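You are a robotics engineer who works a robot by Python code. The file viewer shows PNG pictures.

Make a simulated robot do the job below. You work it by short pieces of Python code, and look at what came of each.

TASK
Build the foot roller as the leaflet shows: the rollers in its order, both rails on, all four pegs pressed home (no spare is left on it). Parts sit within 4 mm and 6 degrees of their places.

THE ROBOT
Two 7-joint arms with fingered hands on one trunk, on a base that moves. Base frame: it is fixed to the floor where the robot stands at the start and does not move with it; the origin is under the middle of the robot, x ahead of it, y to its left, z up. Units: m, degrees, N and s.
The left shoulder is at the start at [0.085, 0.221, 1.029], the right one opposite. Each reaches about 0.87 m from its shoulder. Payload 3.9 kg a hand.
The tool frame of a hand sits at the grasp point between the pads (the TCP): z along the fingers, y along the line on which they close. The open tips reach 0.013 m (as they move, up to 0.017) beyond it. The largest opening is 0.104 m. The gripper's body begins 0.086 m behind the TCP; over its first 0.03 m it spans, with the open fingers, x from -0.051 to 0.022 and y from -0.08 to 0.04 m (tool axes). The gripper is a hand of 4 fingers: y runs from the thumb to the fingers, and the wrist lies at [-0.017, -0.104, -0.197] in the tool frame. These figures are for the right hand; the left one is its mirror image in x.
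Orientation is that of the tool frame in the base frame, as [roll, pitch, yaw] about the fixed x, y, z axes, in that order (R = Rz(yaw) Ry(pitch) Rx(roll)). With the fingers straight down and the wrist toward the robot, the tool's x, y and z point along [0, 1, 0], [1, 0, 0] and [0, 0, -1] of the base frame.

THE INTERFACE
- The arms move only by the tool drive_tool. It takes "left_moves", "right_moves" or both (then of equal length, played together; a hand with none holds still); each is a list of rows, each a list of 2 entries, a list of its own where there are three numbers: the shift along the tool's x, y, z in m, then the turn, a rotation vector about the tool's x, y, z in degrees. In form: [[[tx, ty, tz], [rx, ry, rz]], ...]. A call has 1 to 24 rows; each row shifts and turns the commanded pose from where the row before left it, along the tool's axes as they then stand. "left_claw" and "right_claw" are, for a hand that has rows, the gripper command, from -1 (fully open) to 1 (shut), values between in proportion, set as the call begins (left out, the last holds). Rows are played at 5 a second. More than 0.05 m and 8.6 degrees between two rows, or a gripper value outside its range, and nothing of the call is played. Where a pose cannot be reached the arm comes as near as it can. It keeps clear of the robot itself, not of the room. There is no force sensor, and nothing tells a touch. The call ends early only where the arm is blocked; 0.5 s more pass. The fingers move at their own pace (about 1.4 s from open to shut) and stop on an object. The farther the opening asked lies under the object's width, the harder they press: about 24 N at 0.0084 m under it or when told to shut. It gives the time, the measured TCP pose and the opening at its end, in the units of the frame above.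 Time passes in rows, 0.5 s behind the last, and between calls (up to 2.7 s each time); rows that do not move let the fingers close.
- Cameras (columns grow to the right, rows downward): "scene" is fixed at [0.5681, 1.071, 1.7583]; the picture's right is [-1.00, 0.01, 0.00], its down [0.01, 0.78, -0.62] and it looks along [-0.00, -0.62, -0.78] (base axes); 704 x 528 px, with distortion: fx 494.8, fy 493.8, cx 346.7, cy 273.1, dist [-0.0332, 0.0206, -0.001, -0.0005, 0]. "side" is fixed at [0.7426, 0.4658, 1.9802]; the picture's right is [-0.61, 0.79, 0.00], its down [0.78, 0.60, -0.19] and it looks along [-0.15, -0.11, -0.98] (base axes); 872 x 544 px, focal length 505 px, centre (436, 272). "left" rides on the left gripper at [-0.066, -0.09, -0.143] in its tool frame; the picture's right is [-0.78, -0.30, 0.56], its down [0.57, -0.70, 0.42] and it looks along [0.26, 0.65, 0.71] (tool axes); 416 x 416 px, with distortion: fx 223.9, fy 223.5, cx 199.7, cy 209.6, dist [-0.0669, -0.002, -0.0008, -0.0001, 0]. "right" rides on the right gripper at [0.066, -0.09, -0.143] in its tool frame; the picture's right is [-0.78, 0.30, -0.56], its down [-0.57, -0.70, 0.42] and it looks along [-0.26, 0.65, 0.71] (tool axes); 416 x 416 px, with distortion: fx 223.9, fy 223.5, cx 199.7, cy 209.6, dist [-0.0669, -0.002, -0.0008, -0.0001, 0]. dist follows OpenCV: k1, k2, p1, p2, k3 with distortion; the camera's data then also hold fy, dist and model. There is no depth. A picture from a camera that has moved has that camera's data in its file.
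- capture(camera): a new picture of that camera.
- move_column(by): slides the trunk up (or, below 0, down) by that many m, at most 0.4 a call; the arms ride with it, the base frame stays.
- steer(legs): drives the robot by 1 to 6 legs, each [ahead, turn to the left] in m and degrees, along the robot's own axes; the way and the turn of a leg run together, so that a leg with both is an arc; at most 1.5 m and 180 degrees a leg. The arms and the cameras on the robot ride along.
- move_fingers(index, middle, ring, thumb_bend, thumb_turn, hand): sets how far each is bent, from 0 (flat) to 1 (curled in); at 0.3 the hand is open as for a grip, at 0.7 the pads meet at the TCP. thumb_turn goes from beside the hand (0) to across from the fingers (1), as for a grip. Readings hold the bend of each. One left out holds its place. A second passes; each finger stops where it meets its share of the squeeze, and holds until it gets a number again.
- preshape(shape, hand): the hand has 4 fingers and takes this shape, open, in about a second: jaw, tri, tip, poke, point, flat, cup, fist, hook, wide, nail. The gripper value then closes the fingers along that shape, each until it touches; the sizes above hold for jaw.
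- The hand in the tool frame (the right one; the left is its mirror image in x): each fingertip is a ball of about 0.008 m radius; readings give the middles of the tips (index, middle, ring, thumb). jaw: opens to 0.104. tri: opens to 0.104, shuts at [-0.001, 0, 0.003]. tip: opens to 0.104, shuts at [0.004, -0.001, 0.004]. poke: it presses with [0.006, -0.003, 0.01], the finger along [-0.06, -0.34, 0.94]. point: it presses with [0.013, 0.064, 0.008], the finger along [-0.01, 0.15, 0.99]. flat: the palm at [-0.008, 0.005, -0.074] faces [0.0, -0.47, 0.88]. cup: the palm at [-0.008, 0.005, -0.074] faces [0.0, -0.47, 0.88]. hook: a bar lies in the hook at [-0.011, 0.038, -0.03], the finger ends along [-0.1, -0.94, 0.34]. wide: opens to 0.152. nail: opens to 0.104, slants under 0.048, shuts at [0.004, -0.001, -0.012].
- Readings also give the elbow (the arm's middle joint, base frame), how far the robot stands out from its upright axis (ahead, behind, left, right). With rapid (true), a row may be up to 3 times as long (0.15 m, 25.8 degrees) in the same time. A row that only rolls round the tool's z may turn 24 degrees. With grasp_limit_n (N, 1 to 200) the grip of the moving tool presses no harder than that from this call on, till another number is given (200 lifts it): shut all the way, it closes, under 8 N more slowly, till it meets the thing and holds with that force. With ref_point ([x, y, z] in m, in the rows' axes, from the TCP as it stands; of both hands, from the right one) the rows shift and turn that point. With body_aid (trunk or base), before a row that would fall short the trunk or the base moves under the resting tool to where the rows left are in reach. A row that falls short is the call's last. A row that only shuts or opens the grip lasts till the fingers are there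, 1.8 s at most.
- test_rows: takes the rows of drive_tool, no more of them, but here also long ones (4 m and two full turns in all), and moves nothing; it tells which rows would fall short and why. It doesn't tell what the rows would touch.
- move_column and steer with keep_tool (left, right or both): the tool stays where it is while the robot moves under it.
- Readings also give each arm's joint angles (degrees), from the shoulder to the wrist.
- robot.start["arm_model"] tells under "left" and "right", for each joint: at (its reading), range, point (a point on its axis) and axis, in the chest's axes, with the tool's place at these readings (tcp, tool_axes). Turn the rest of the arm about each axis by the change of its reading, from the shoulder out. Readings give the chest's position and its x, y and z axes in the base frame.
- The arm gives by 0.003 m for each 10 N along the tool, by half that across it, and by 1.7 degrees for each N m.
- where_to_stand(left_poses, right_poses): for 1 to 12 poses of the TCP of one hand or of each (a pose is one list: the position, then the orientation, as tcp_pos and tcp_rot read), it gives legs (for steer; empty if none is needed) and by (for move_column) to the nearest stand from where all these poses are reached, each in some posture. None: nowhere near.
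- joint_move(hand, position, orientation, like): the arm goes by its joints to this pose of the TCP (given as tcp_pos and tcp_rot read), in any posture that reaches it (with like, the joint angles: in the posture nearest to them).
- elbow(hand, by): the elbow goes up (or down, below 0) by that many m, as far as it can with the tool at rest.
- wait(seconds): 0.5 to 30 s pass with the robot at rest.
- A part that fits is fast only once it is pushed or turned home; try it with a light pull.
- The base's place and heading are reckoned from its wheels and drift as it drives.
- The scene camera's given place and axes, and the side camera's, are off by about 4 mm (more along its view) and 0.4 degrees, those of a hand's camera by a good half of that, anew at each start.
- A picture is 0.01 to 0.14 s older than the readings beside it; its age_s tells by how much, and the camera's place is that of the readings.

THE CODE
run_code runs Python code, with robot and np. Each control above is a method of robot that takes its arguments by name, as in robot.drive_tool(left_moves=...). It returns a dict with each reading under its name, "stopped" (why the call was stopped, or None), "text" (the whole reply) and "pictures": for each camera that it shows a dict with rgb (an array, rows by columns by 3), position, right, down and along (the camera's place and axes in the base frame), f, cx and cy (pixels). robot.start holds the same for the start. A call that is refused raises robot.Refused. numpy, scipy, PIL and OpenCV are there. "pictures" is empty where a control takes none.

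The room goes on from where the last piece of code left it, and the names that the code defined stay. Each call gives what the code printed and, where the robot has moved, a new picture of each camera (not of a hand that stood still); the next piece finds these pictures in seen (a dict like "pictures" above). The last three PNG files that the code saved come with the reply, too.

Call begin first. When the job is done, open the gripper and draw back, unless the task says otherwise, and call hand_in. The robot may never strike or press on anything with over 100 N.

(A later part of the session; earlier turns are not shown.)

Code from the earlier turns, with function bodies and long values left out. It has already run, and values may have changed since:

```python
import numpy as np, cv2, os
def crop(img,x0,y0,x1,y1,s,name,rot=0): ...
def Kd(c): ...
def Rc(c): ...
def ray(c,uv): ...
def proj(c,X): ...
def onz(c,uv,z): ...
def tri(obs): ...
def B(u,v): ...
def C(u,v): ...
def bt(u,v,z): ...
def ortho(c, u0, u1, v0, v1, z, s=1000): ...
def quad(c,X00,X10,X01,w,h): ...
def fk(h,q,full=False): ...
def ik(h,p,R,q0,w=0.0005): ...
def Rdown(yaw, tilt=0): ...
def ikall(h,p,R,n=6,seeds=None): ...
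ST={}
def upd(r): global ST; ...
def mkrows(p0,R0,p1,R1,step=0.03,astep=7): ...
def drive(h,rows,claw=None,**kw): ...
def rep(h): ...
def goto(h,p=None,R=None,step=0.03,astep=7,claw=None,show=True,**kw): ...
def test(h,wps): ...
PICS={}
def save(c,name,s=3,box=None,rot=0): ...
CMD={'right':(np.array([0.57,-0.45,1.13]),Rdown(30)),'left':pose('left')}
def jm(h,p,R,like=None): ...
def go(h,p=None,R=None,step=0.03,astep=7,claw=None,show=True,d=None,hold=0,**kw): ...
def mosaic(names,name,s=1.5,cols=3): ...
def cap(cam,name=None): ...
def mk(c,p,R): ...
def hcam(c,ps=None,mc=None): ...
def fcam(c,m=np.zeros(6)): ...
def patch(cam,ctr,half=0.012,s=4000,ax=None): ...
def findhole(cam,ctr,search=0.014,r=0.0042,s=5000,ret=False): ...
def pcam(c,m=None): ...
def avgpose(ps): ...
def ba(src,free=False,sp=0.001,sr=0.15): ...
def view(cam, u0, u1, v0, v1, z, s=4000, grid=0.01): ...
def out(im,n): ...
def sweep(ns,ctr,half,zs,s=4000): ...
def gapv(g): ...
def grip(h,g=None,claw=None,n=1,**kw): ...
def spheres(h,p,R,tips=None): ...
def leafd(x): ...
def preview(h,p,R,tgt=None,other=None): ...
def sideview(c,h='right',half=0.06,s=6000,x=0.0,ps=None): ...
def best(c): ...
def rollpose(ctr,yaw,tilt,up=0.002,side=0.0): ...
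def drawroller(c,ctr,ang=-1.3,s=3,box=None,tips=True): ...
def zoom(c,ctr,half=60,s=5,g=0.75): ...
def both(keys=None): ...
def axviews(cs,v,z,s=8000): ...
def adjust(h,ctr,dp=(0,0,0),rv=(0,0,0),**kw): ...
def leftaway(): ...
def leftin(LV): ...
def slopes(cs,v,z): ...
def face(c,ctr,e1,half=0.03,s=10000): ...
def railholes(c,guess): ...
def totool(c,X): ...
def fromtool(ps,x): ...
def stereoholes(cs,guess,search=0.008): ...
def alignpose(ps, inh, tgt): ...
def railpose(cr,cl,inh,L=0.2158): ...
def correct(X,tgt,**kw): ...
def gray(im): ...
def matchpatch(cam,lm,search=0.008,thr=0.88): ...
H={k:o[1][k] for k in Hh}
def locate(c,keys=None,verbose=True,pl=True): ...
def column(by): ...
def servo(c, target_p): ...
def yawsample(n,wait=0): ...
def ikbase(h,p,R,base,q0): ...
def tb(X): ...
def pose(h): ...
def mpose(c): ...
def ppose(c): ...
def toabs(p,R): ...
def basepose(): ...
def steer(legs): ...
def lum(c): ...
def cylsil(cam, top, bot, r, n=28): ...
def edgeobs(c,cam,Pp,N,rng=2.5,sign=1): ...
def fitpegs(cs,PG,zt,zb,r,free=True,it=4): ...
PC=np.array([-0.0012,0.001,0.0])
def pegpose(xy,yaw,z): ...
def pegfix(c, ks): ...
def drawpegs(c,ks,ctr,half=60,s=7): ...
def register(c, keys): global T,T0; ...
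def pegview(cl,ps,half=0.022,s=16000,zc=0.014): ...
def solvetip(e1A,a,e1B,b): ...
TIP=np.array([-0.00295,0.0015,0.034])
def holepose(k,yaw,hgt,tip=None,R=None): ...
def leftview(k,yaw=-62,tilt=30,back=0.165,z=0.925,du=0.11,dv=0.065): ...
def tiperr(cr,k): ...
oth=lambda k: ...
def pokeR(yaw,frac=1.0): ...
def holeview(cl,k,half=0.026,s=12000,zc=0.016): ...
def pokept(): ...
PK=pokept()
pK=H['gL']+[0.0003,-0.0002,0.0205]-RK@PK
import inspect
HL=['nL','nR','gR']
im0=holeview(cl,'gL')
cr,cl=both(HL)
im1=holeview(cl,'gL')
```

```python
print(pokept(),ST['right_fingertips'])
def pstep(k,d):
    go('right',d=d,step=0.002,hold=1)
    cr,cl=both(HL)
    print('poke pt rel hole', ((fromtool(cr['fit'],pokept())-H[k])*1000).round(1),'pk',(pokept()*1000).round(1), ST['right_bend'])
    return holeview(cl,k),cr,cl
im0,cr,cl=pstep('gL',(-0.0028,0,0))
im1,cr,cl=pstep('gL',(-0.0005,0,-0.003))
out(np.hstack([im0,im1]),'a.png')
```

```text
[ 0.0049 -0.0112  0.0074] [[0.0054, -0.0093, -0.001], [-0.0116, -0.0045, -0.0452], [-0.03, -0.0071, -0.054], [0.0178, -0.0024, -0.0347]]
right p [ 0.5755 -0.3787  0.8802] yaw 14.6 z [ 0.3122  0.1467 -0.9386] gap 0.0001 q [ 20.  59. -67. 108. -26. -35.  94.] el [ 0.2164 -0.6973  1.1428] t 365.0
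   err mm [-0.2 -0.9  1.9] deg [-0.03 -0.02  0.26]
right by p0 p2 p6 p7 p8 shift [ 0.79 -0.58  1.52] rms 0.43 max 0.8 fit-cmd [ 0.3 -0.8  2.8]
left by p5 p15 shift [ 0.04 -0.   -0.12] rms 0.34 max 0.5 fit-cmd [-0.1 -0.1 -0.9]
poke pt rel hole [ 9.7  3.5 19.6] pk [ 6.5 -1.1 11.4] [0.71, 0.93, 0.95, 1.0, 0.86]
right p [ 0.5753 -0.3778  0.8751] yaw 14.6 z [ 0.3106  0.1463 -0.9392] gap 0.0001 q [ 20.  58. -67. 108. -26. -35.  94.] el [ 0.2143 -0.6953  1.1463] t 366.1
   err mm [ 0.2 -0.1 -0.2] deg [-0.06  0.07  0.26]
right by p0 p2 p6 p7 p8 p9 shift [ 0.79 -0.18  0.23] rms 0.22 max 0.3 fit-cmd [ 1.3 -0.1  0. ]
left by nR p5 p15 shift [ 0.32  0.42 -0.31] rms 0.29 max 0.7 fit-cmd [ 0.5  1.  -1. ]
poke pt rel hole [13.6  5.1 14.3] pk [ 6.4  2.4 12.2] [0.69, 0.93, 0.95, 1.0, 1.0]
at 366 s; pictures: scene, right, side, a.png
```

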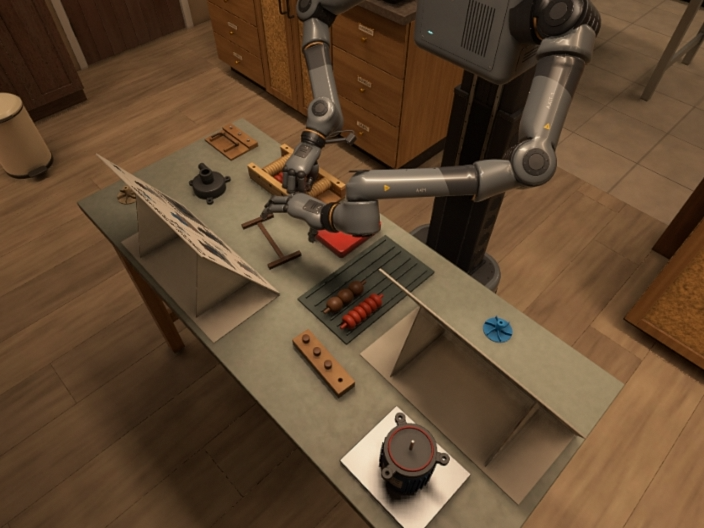

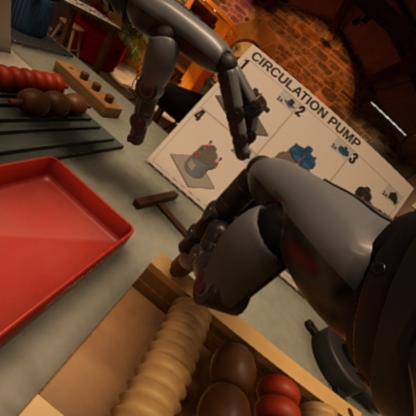

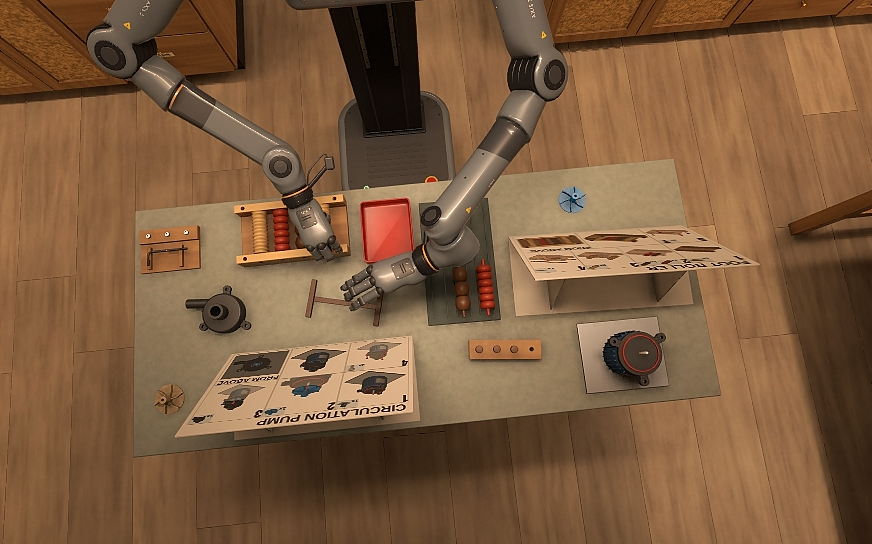

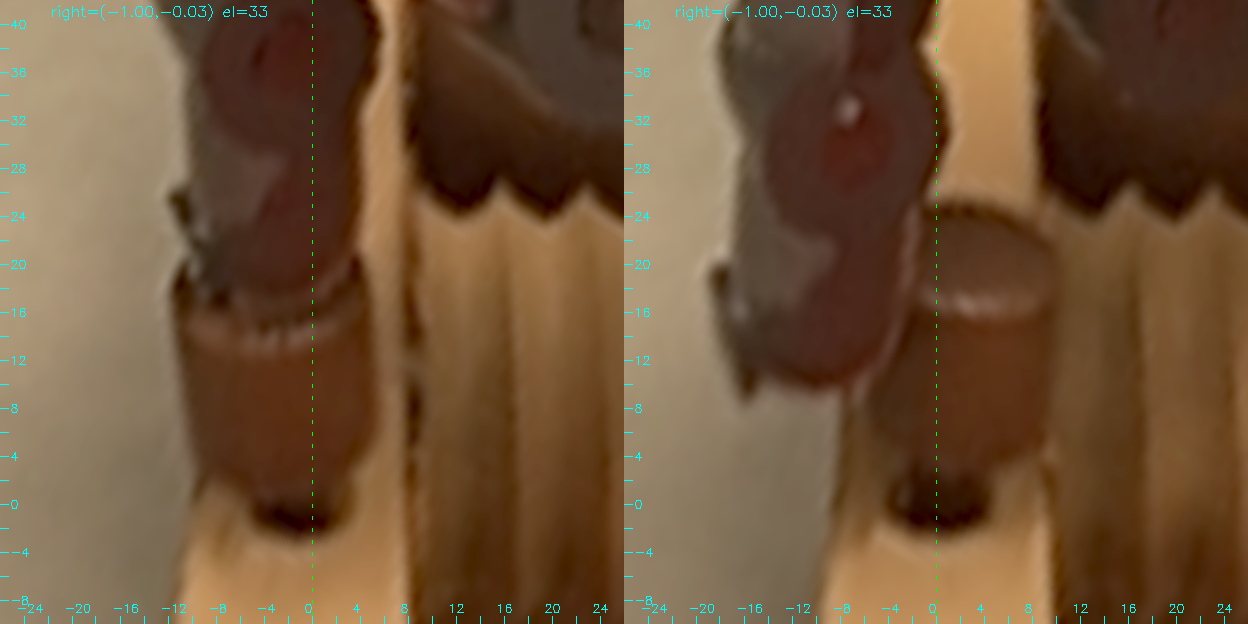

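```python
go('right',d=(0.017,0.004,0),step=0.004,hold=2)
print(pokept(),ST['right_bend'])
go('right',d=(0,0,0.045),step=0.01)
cr,cl=both(HL)
out(holeview(cl,'gL'),'a.png')
print(PC,TIP)
```

```text
right p [ 0.5915 -0.3728  0.8754] yaw 14.5 z [ 0.3093  0.1453 -0.9398] gap 0.0001 q [ 22.  56. -67. 105. -24. -34.  92.] el [ 0.2266 -0.6868  1.1362] t 368.0
   err mm [-0.6  1.   0.1] deg [-0.08  0.17  0.17]
[ 0.0057 -0.0016  0.0111] [0.71, 0.93, 0.95, 1.0, 1.0]
right p [ 0.5913 -0.3741  0.919 ] yaw 14.5 z [ 0.3093  0.1453 -0.9398] gap 0.0001 q [ 25.  62. -68. 113. -17. -38.  90.] el [ 0.2321 -0.7036  1.1675] t 369.5
   err mm [-0.9 -0.3 -1.3] deg [-0.08  0.17  0.17]
right by p2 p7 p13 shift [ 0.66 -0.22 -0.12] rms 0.63 max 1.3 fit-cmd [ 0.5 -1.  -1. ]
left by nR gR p5 p15 shift [ 0.35  0.46 -0.24] rms 0.39 max 0.6 fit-cmd [ 0.5  0.9 -0.9]
[-0.0012  0.001   0.    ] [-0.0029  0.0015  0.034 ]
at 369 s; pictures: scene, right, side, a.png
```

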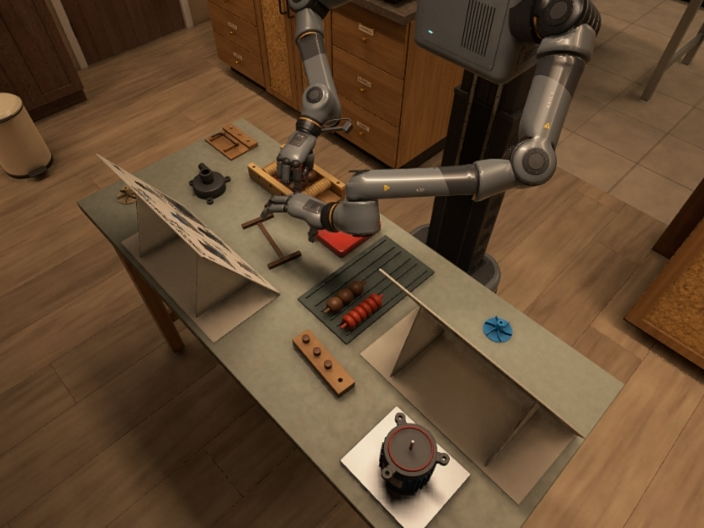

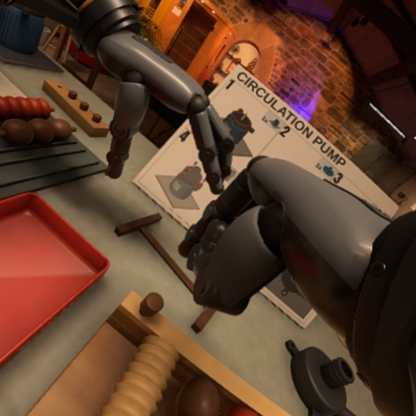

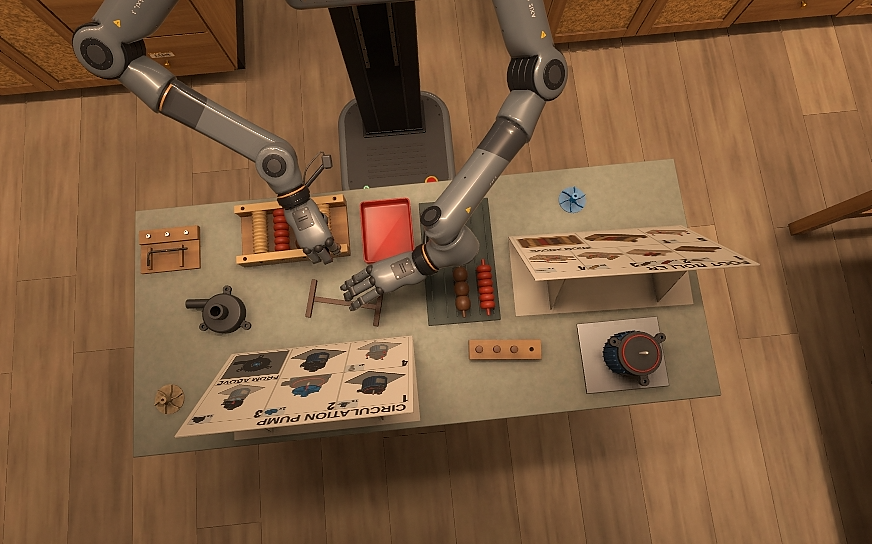

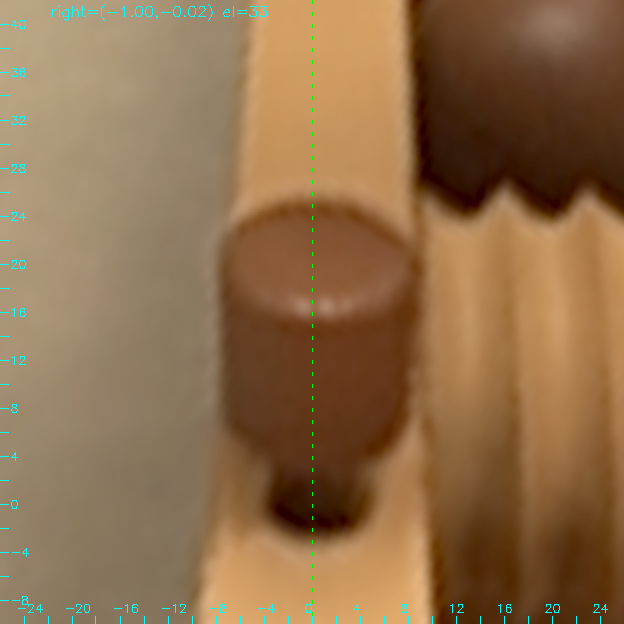

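```python
pI,RI=holepose('gL',10,-0.0128)
go('right',pI+[0,0,0.05],RI,step=0.015)
upd(robot.preshape(shape='tri',hand='right'))
grip('right',0.030,n=2,grasp_limit_n=200)
go('right',pI+[0,0,0.016],step=0.012,hold=1)
cr,cl=both(HL)
print(tiperr(cr,'gL'))
out(holeview(cl,'gL',zc=0.02),'a.png')
```

```text
right p [ 0.5656 -0.3711  0.9203] yaw 10.3 z [-0.0041  0.0028 -1.    ] gap 0.0001 q [ 40.  62. -76. 121.  17. -58.  77.] el [ 0.285  -0.6937  1.2018] t 370.4
   err mm [ 0.5  0.7 -1.6] deg [0.16 0.23 0.26]
gap 0.0303 tips [[8.8, 23.0, 3.9], [-10.8, 21.6, 4.2], [-30.0, -7.1, -54.0], [-0.1, -23.1, 3.0]] bend [0.59, 0.59, 0.95, 0.58, 1.0]
right p [ 0.5658 -0.3716  0.886 ] yaw 10.3 z [-0.0041  0.0028 -1.    ] gap 0.0303 q [ 38.  59. -77. 116.  13. -55.  78.] el [ 0.2789 -0.6868  1.179 ] t 374.5
   err mm [ 0.6  0.2 -1.9] deg [0.16 0.23 0.26]
right by gR p0 p2 p6 p7 p8 p9 p13 shift [ 0.34  0.23 -0.76] rms 0.31 max 0.7 fit-cmd [ 0.3  0.3 -2.6]
left by nR p5 p15 shift [ 0.21  0.38 -0.26] rms 0.30 max 0.7 fit-cmd [ 0.3  0.8 -0.9]
[0.2669 0.3592 0.5815]
at 375 s; pictures: scene, right, side, a.png
```

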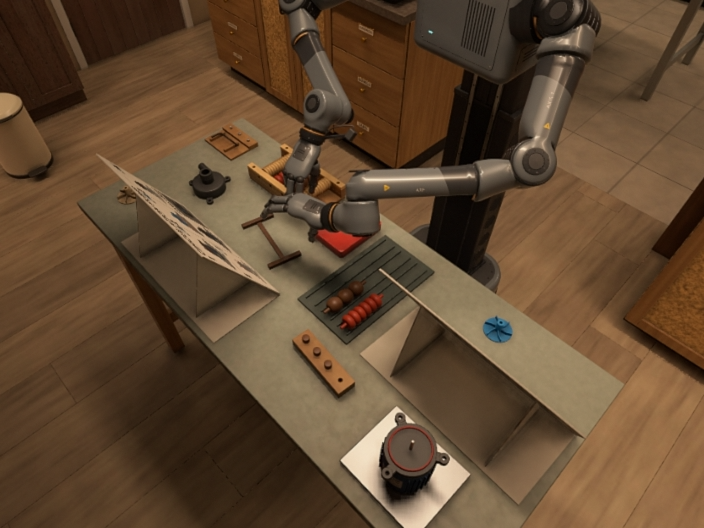

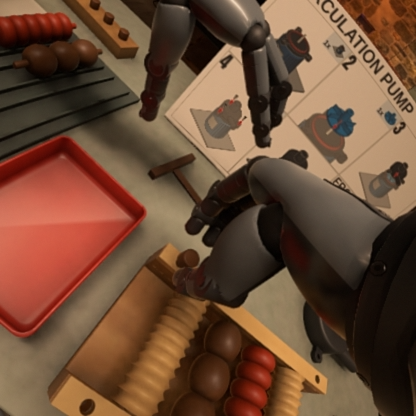

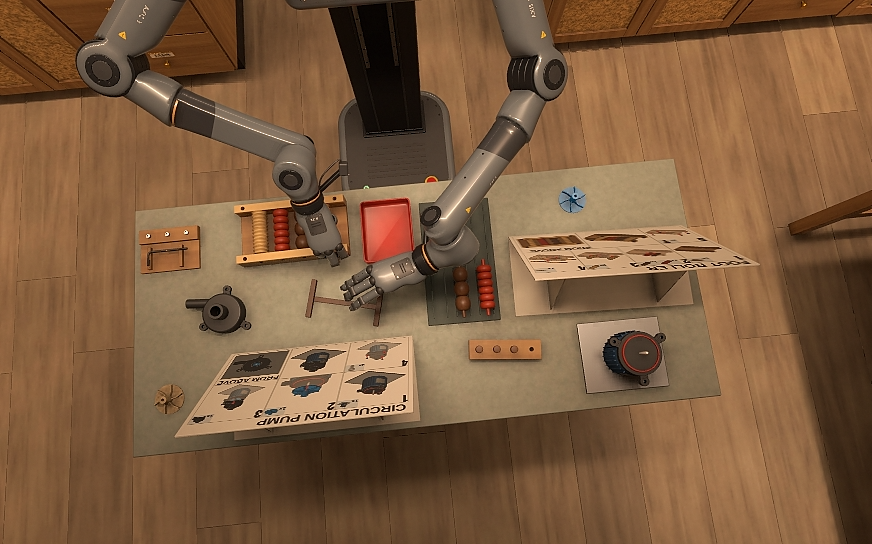

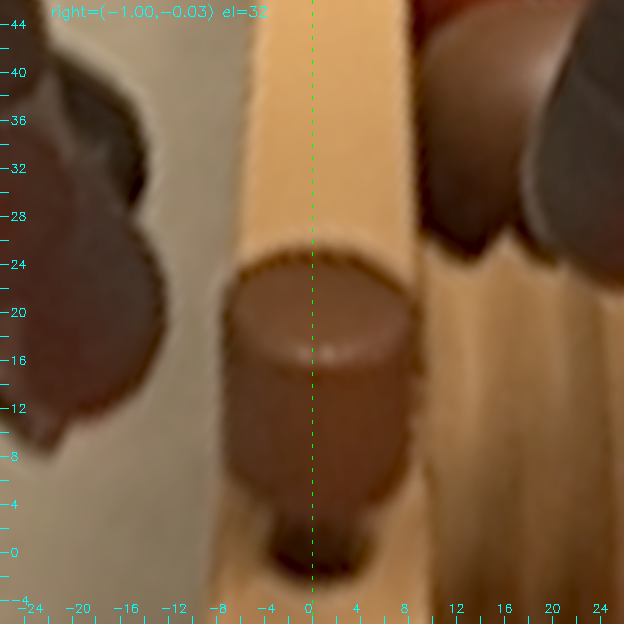

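```python
go('right',d=(-0.0005,-0.0006,-0.013),step=0.004)
cr,cl=both(HL);print(tiperr(cr,'gL'))
grip('right',claw=1,n=2,grasp_limit_n=8)
grip('right',claw=1,n=2,grasp_limit_n=200)
cr,cl=both(HL);print(tiperr(cr,'gL'))
im0=holeview(cl,'gL')
go('right',d=(0,0,-0.006),step=0.0015,hold=1)
cr,cl=both(HL);print(tiperr(cr,'gL'),ST['right_fingertips'])
im1=holeview(cl,'gL')
out(np.hstack([im0,im1]),'a.png')
```

```text
right p [ 0.5658 -0.3711  0.8727] yaw 10.3 z [-0.0041  0.0028 -1.    ] gap 0.0303 q [ 38.  58. -78. 114.  12. -53.  79.] el [ 0.2828 -0.6816  1.1791] t 375.7
   err mm [ 1.1  1.3 -2.2] deg [0.16 0.23 0.26]
right by gR p0 p2 p4 p6 p7 p13 shift [ 0.59 -0.35 -0.95] rms 0.68 max 2.4 fit-cmd [ 1.1 -0.  -2.2]
left by nR p5 p15 shift [ 0.01  0.19 -0.26] rms 0.32 max 0.7 fit-cmd [ 0.6  0.7 -0.9]
[  0.5565  -0.4876 -11.9636]
gap 0.0073 tips [[6.9, 8.7, 4.3], [-10.9, 12.9, 4.7], [-29.3, -7.2, -60.4], [0.5, -14.2, 2.8]] bend [0.69, 0.66, 0.99, 0.66, 1.0]
gap 0.0059 tips [[6.1, 7.4, 3.0], [-10.9, 12.4, 4.3], [-30.4, -4.5, -64.2], [-0.5, -11.3, 1.4]] bend [0.7, 0.66, 1.0, 0.66, 1.0]
right by gR p0 p2 p4 p6 p7 p13 shift [ 1.04  0.31 -1.24] rms 0.73 max 2.5 fit-cmd [ 1.3  0.3 -2. ]
left by nR p5 p15 shift [-0.08  0.3  -0.33] rms 0.33 max 0.8 fit-cmd [ 0.6  0.9 -1. ]
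[  0.7722  -0.1443 -11.7959]
right p [ 0.565  -0.3705  0.8724] yaw 10.3 z [ 0.0066  0.003  -1.    ] gap 0.0053 q [ 37.  57. -78. 113.  11. -53.  79.] el [ 0.2815 -0.6841  1.178 ] t 379.6
   err mm [0.4 1.9 3.5] deg [ 0.17 -0.38  0.26]
right by gR p0 p2 p6 p7 p13 shift [0.87 0.37 1.04] rms 0.24 max 0.4 fit-cmd [1.3 1.3 3.2]
left by nR p5 p15 shift [-0.1   0.41  0.14] rms 0.34 max 0.7 fit-cmd [-0.1  0.6 -0.8]
[  1.0998   0.823  -12.5804] [[0.007, 0.0062, 0.0034], [-0.0111, 0.0125, 0.0033], [-0.0304, -0.0045, -0.0642], [-0.0004, -0.0122, 0.0022]]
at 380 s; pictures: scene, right, side, a.png
```

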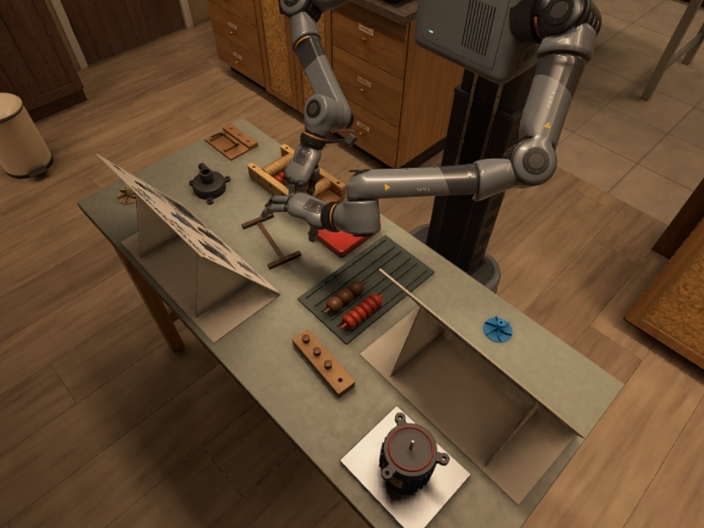

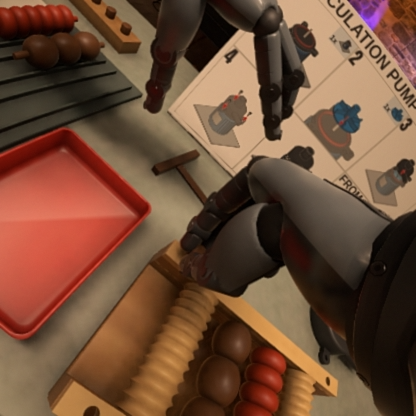

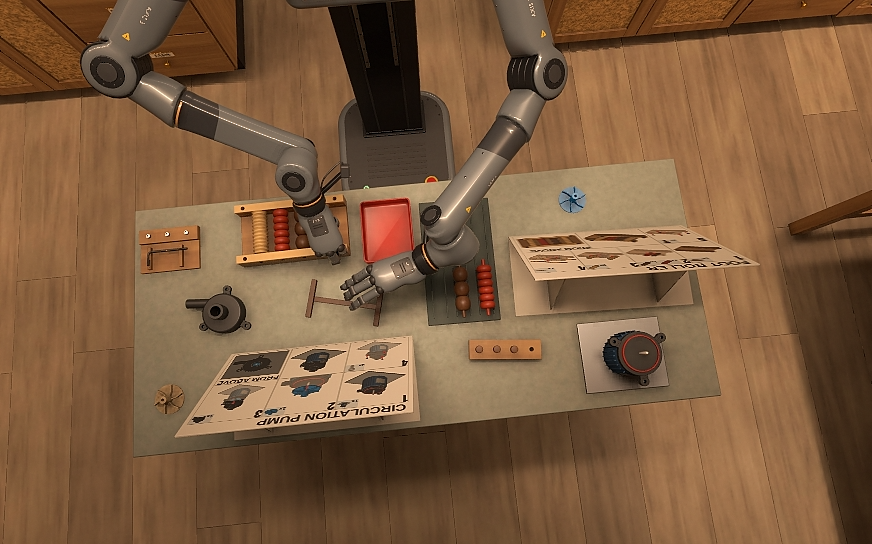

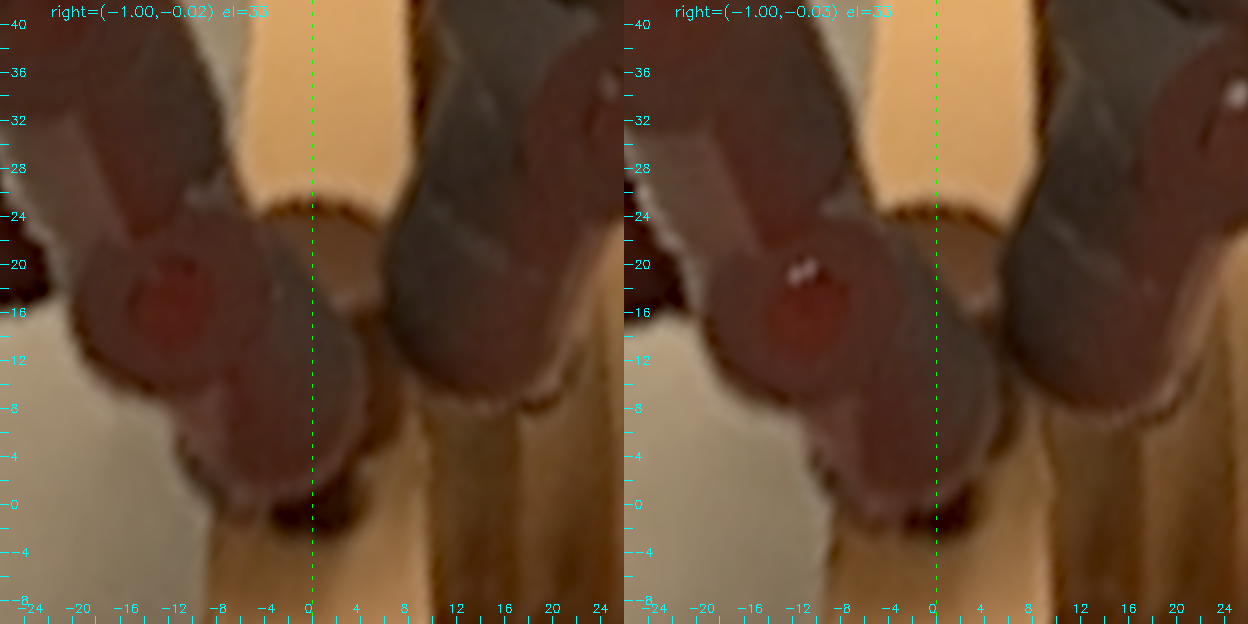

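```python
def push(k,d):
    go('right',d=d,step=0.0015,hold=1)
    cr,cl=both(HL);print(tiperr(cr,k).round(1),(np.array(ST['right_fingertips'])*1000).round(1).tolist())
    return holeview(cl,k),cr,cl
im0,cr,cl=push('gL',(0,-0.0008,-0.003))
out(np.hstack([im1,im0]),'a.png')
```

```text
right p [ 0.565  -0.3711  0.8725] yaw 10.4 z [ 0.008  0.005 -1.   ] gap 0.0051 q [ 37.  57. -78. 113.  11. -53.  79.] el [ 0.2806 -0.6822  1.1745] t 380.6
   err mm [0.4 2.1 6.6] deg [ 0.29 -0.46  0.36]
right by gR p0 p2 p6 p7 p13 shift [1.5  1.14 1.45] rms 0.34 max 0.7 fit-cmd [1.7 2.1 5.1]
left by nR p5 p15 shift [-0.19  0.56  0.2 ] rms 0.33 max 0.7 fit-cmd [-0.4  0.9 -0.5]
[  1.5   0.8 -13.7] [[7.0, 6.2, 3.4], [-11.4, 11.8, 4.1], [-30.4, -4.5, -64.2], [-0.2, -12.0, 1.7]]
at 381 s; pictures: scene, side, a.png
```

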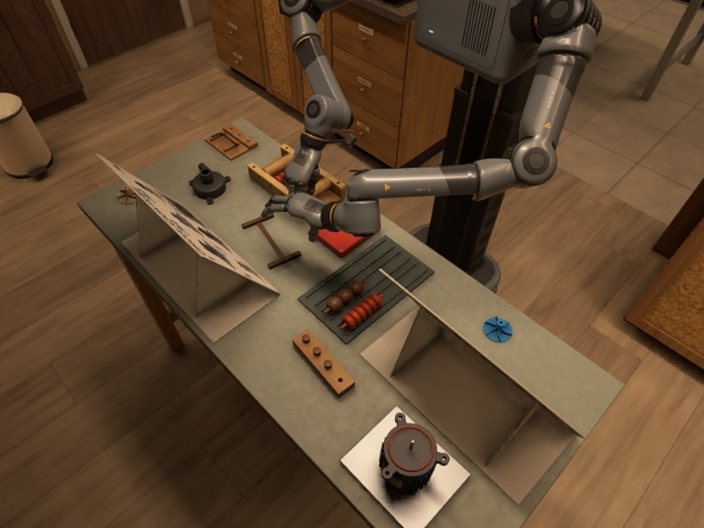

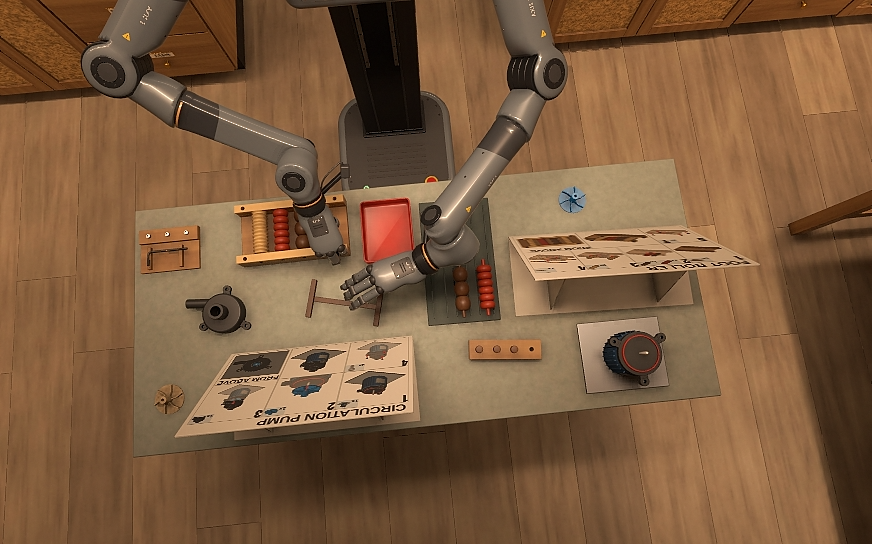

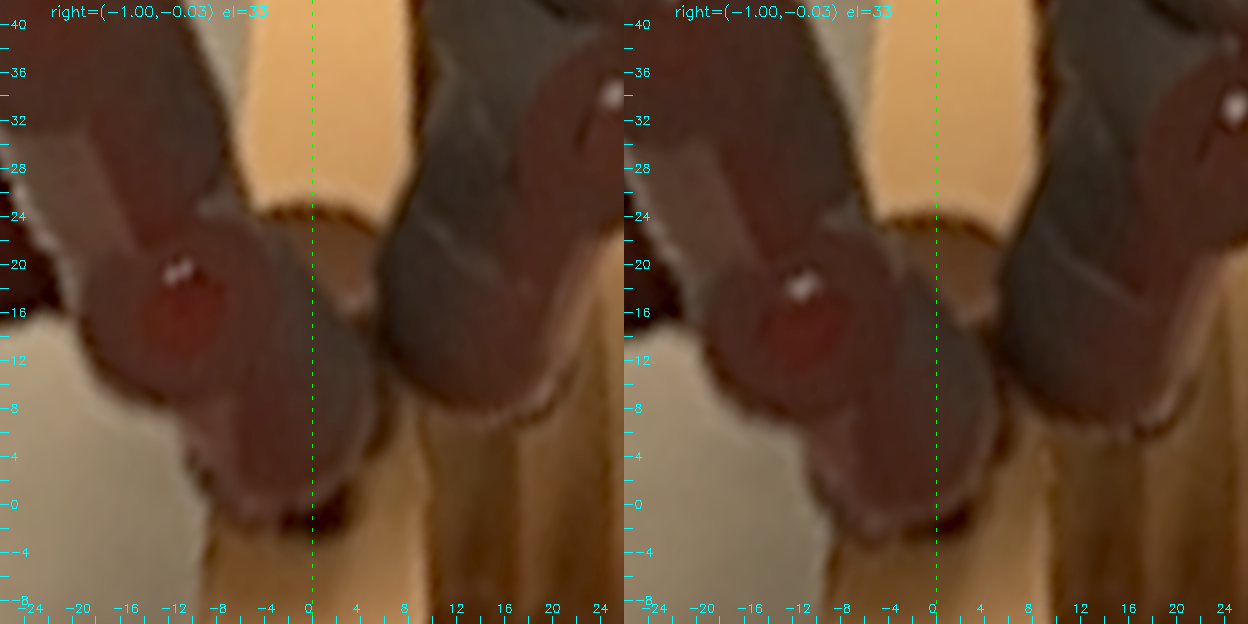

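```python
for k in ['leaf1','leaf2']:
    im=PICS[k]['rgb'];print(im.shape)
    out(cv2.resize(im,None,fx=3,fy=3,interpolation=cv2.INTER_CUBIC),k+'.png')
```

```text
(416, 416, 3)
(416, 416, 3)
at 381 s; pictures: leaf1.png, leaf2.png
```

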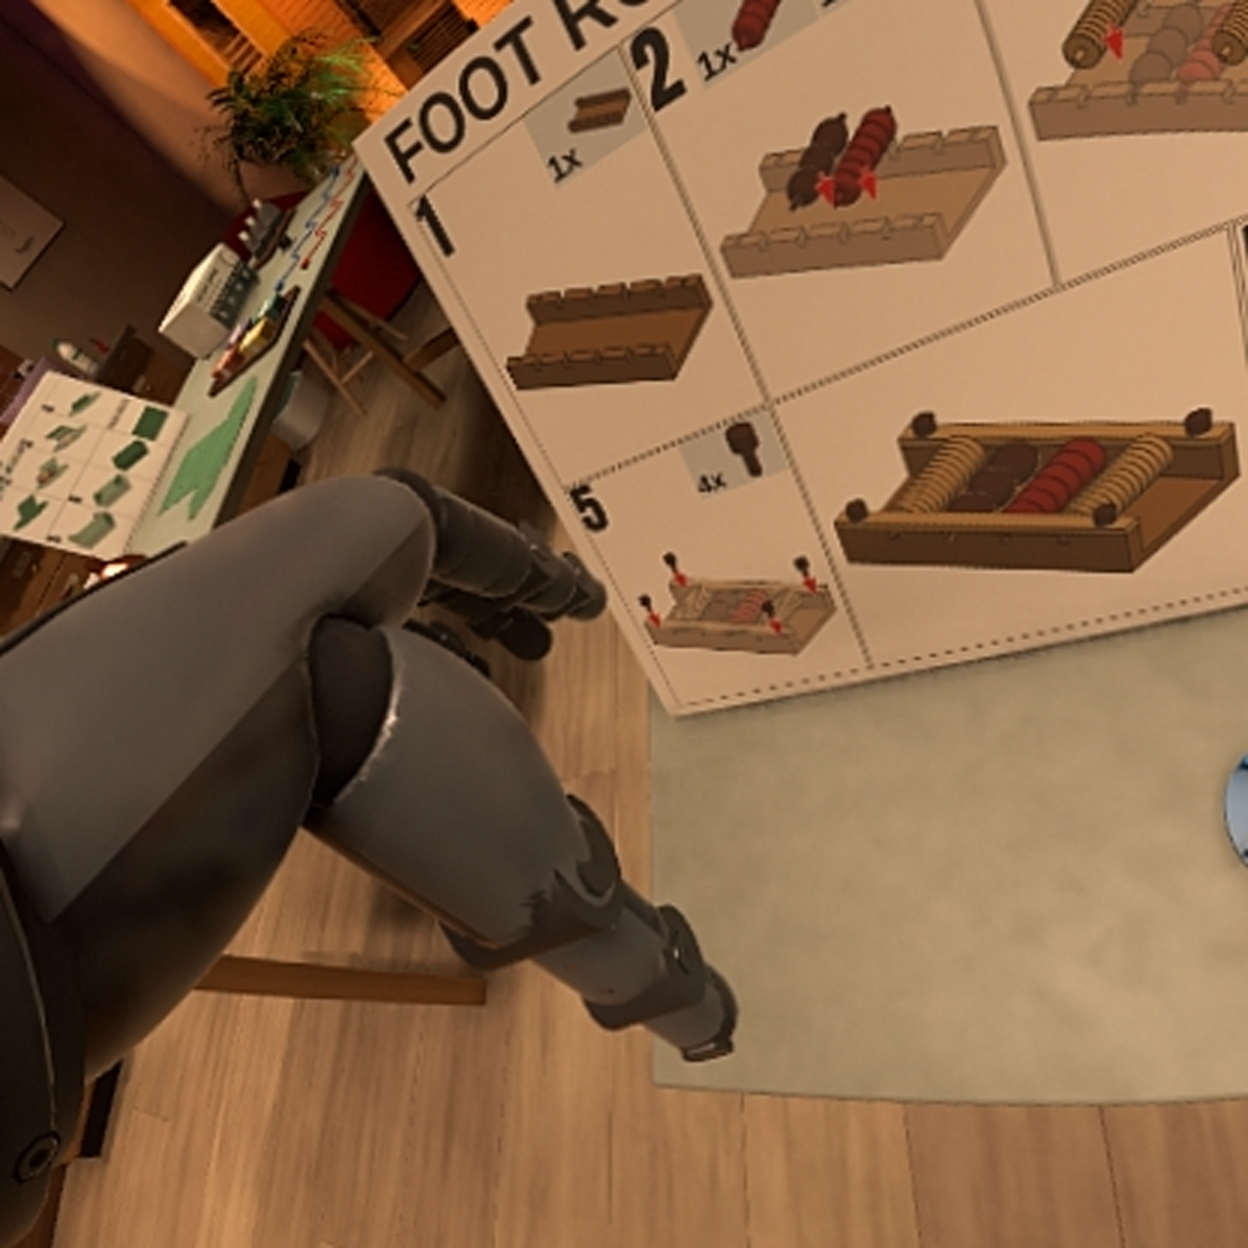

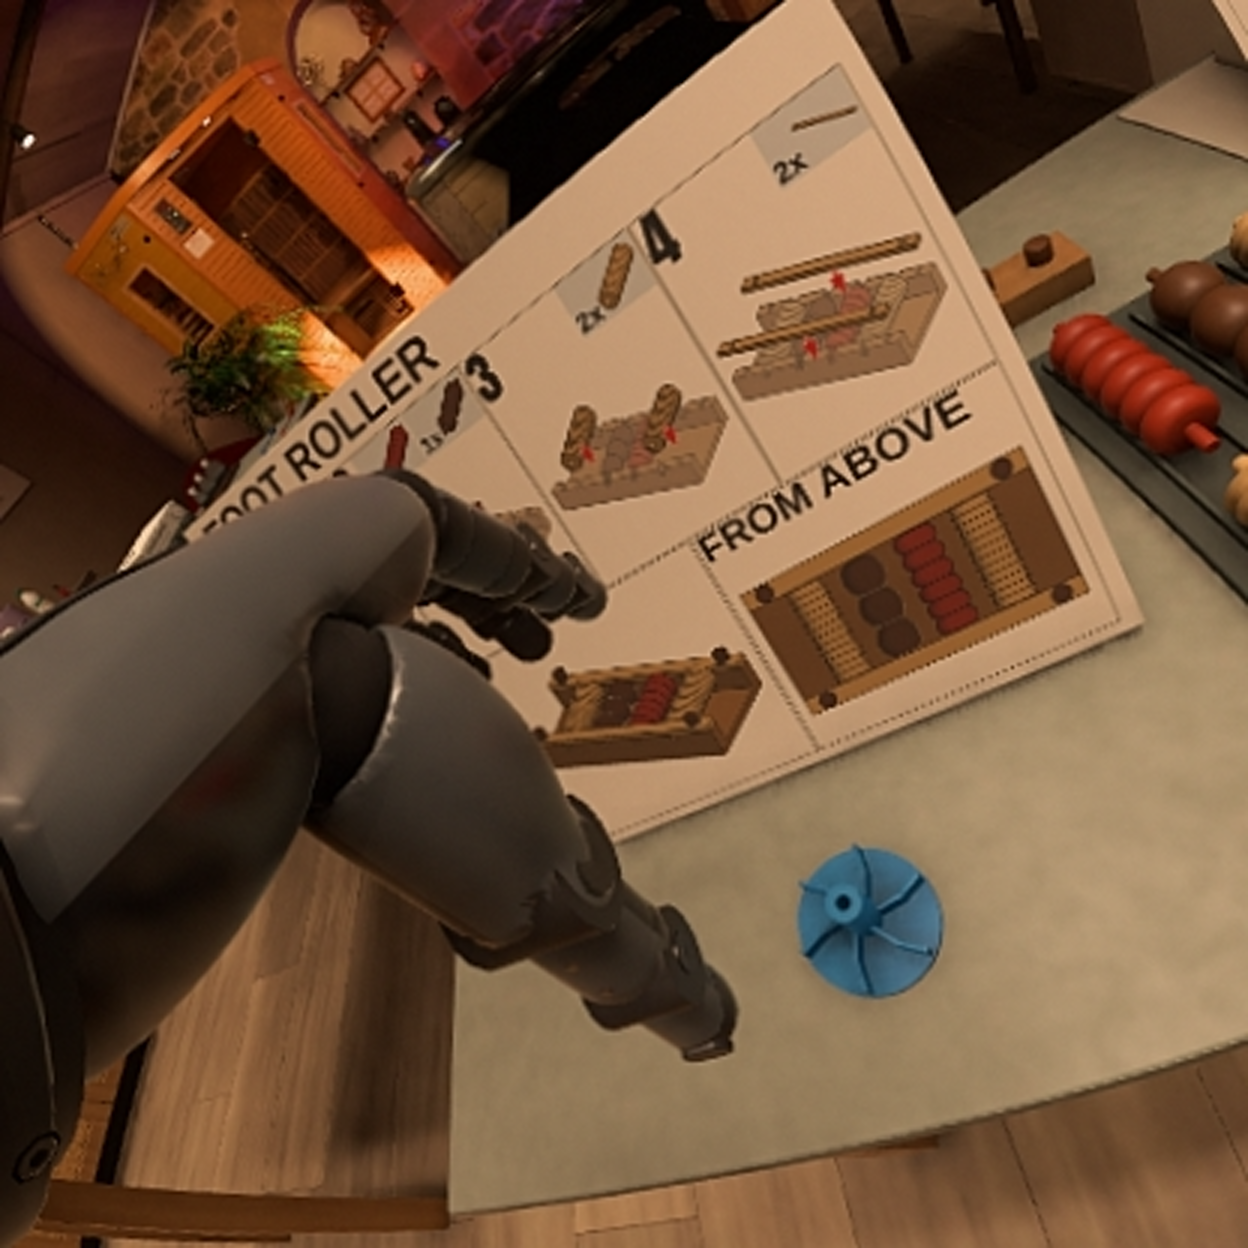

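```python
im=PICS['leaf1']['rgb'][125:200,270:416]
im=cv2.resize(im,None,fx=10,fy=10,interpolation=cv2.INTER_LANCZOS4)
out(np.clip(255*(im/255.)**0.6,0,255).astype(np.uint8),'a.png')
im=PICS['leaf1']['rgb'][130:225,200:290]
im=cv2.resize(im,None,fx=10,fy=10,interpolation=cv2.INTER_LANCZOS4)
out(np.clip(255*(im/255.)**0.7,0,255).astype(np.uint8),'b.png')
```

```text
at 381 s; pictures: a.png, b.png
```

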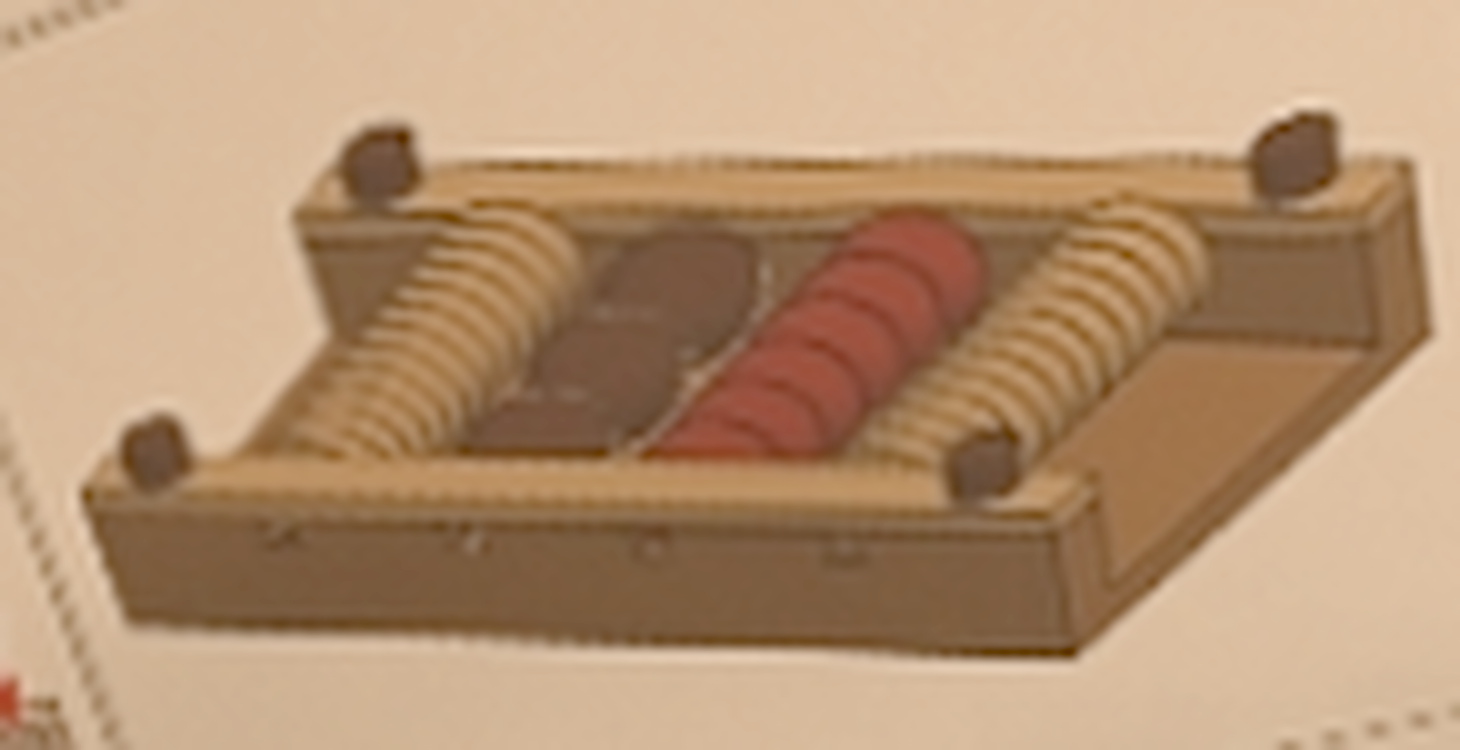

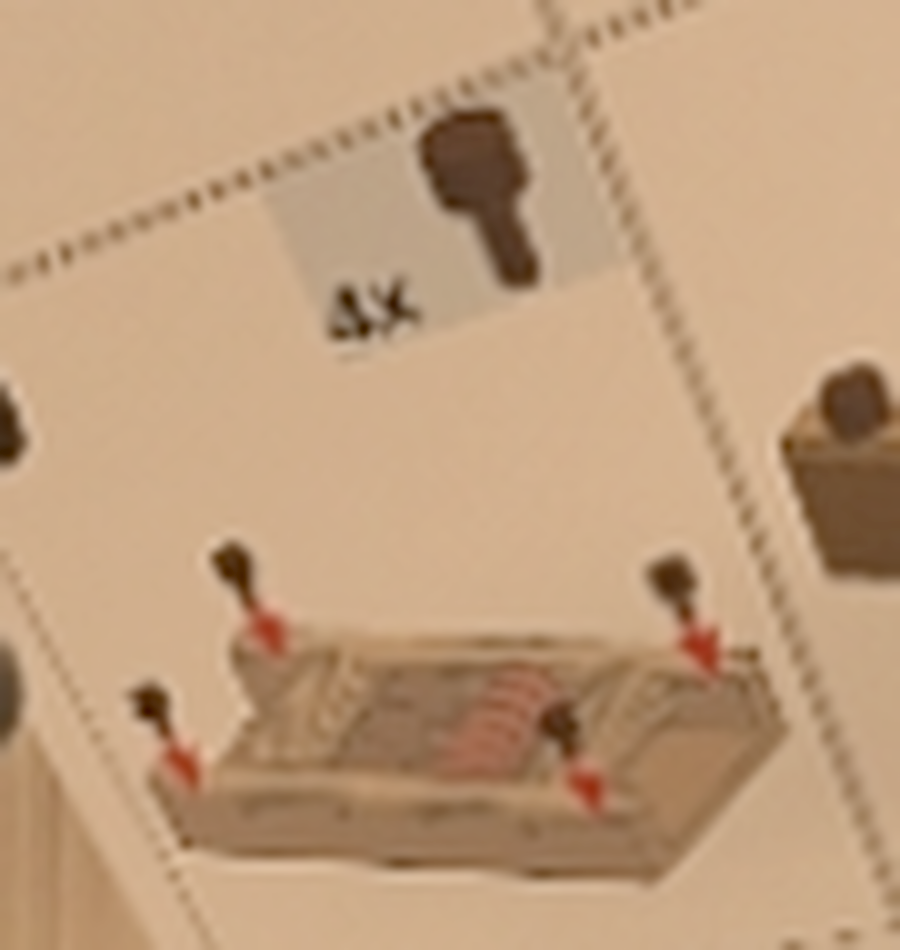

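```python
im1,cr,cl=push('gL',(-0.0004,-0.0004,-0.004))
out(np.hstack([im0,im1]),'a.png')
```

```text
right p [ 0.5661 -0.371   0.8672] yaw 10.3 z [ 0.0077  0.0067 -0.9999] gap 0.005 q [ 37.  57. -78. 112.  10. -53.  79.] el [ 0.2805 -0.6794  1.1734] t 381.7
   err mm [1.9 2.6 5.3] deg [ 0.38 -0.44  0.26]
right by gR p0 p2 p4 p6 p7 p13 shift [0.96 0.96 1.32] rms 0.55 max 1.1 fit-cmd [2.1 2.5 4.8]
left by nR p5 p15 shift [-0.07  0.45  0.13] rms 0.30 max 0.7 fit-cmd [-0.2  0.8 -0.7]
[  1.5   0.8 -18. ] [[7.0, 6.2, 3.4], [-11.4, 11.8, 4.1], [-30.4, -4.5, -64.2], [-0.2, -12.0, 1.7]]
at 382 s; pictures: scene, right, side, a.png
```

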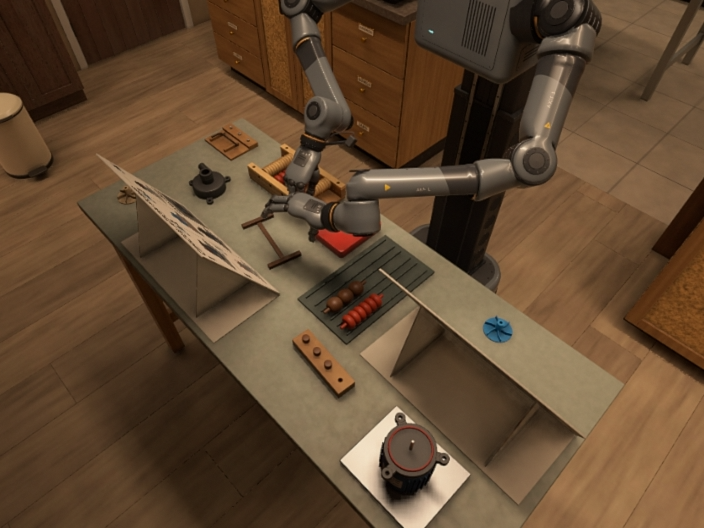

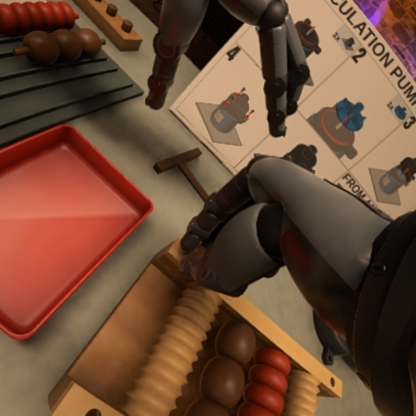

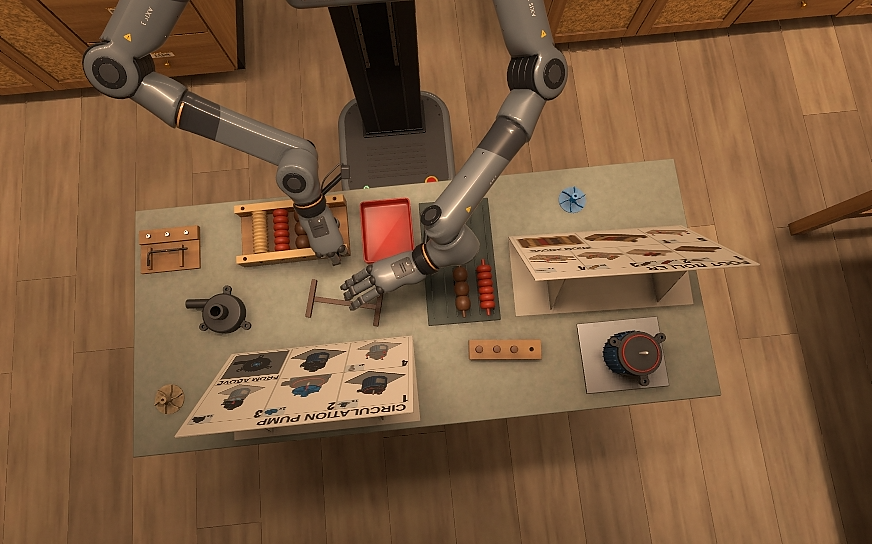

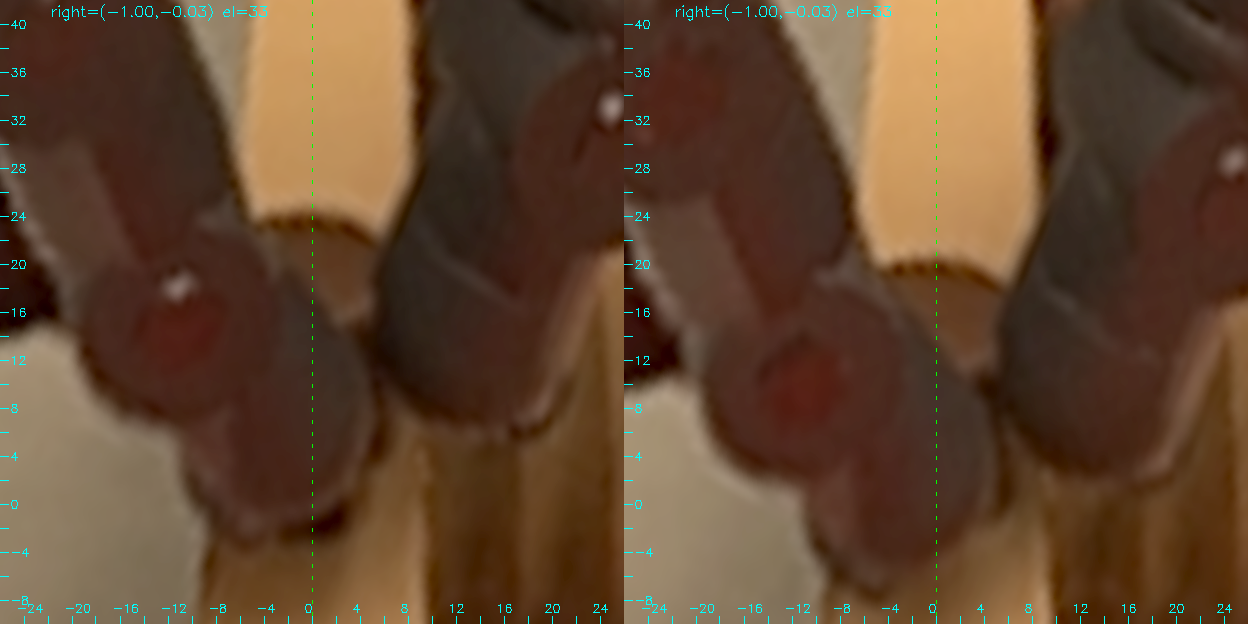

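```python
im0,cr,cl=push('gL',(0,0,-0.003))
im1,cr,cl=push('gL',(0,0,-0.003))
out(np.hstack([im0,im1]),'a.png')
```

```text
right p [ 0.5657 -0.3713  0.8657] yaw 10.3 z [ 0.0114  0.0056 -0.9999] gap 0.0047 q [ 37.  57. -78. 112.  10. -52.  79.] el [ 0.2793 -0.6781  1.1738] t 382.4
   err mm [1.5 2.3 6.8] deg [ 0.32 -0.65  0.26]
right by gR p0 p2 p4 p6 p7 p13 shift [1.08 0.98 1.79] rms 0.43 max 0.9 fit-cmd [1.9 2.7 6.2]
left by nR p5 p15 shift [-0.25  0.59  0.4 ] rms 0.34 max 0.7 fit-cmd [-0.5  1.5 -0.2]
[  1.4   1.  -19.6] [[6.5, 5.2, 3.9], [-11.4, 11.8, 4.1], [-30.4, -4.5, -64.2], [-0.2, -12.0, 1.7]]
right p [ 0.5658 -0.3712  0.8652] yaw 10.5 z [ 0.0114  0.0057 -0.9999] gap 0.005 q [ 36.  57. -78. 112.  10. -52.  79.] el [ 0.2786 -0.6819  1.1725] t 383.2
   err mm [1.5 2.4 9.3] deg [ 0.32 -0.65  0.46]
right by gR p0 p2 p4 p6 p7 shift [1.01 0.68 2.34] rms 0.40 max 0.8 fit-cmd [1.9 2.6 8.7]
left by nR p5 p15 shift [-0.25  0.24  0.4 ] rms 0.35 max 0.7 fit-cmd [-0.8  1.  -0. ]
[  1.5   1.  -20.1] [[7.0, 5.6, 3.4], [-11.4, 11.8, 4.1], [-30.4, -4.5, -64.2], [-0.2, -12.0, 1.7]]
at 383 s; pictures: scene, side, a.png
```

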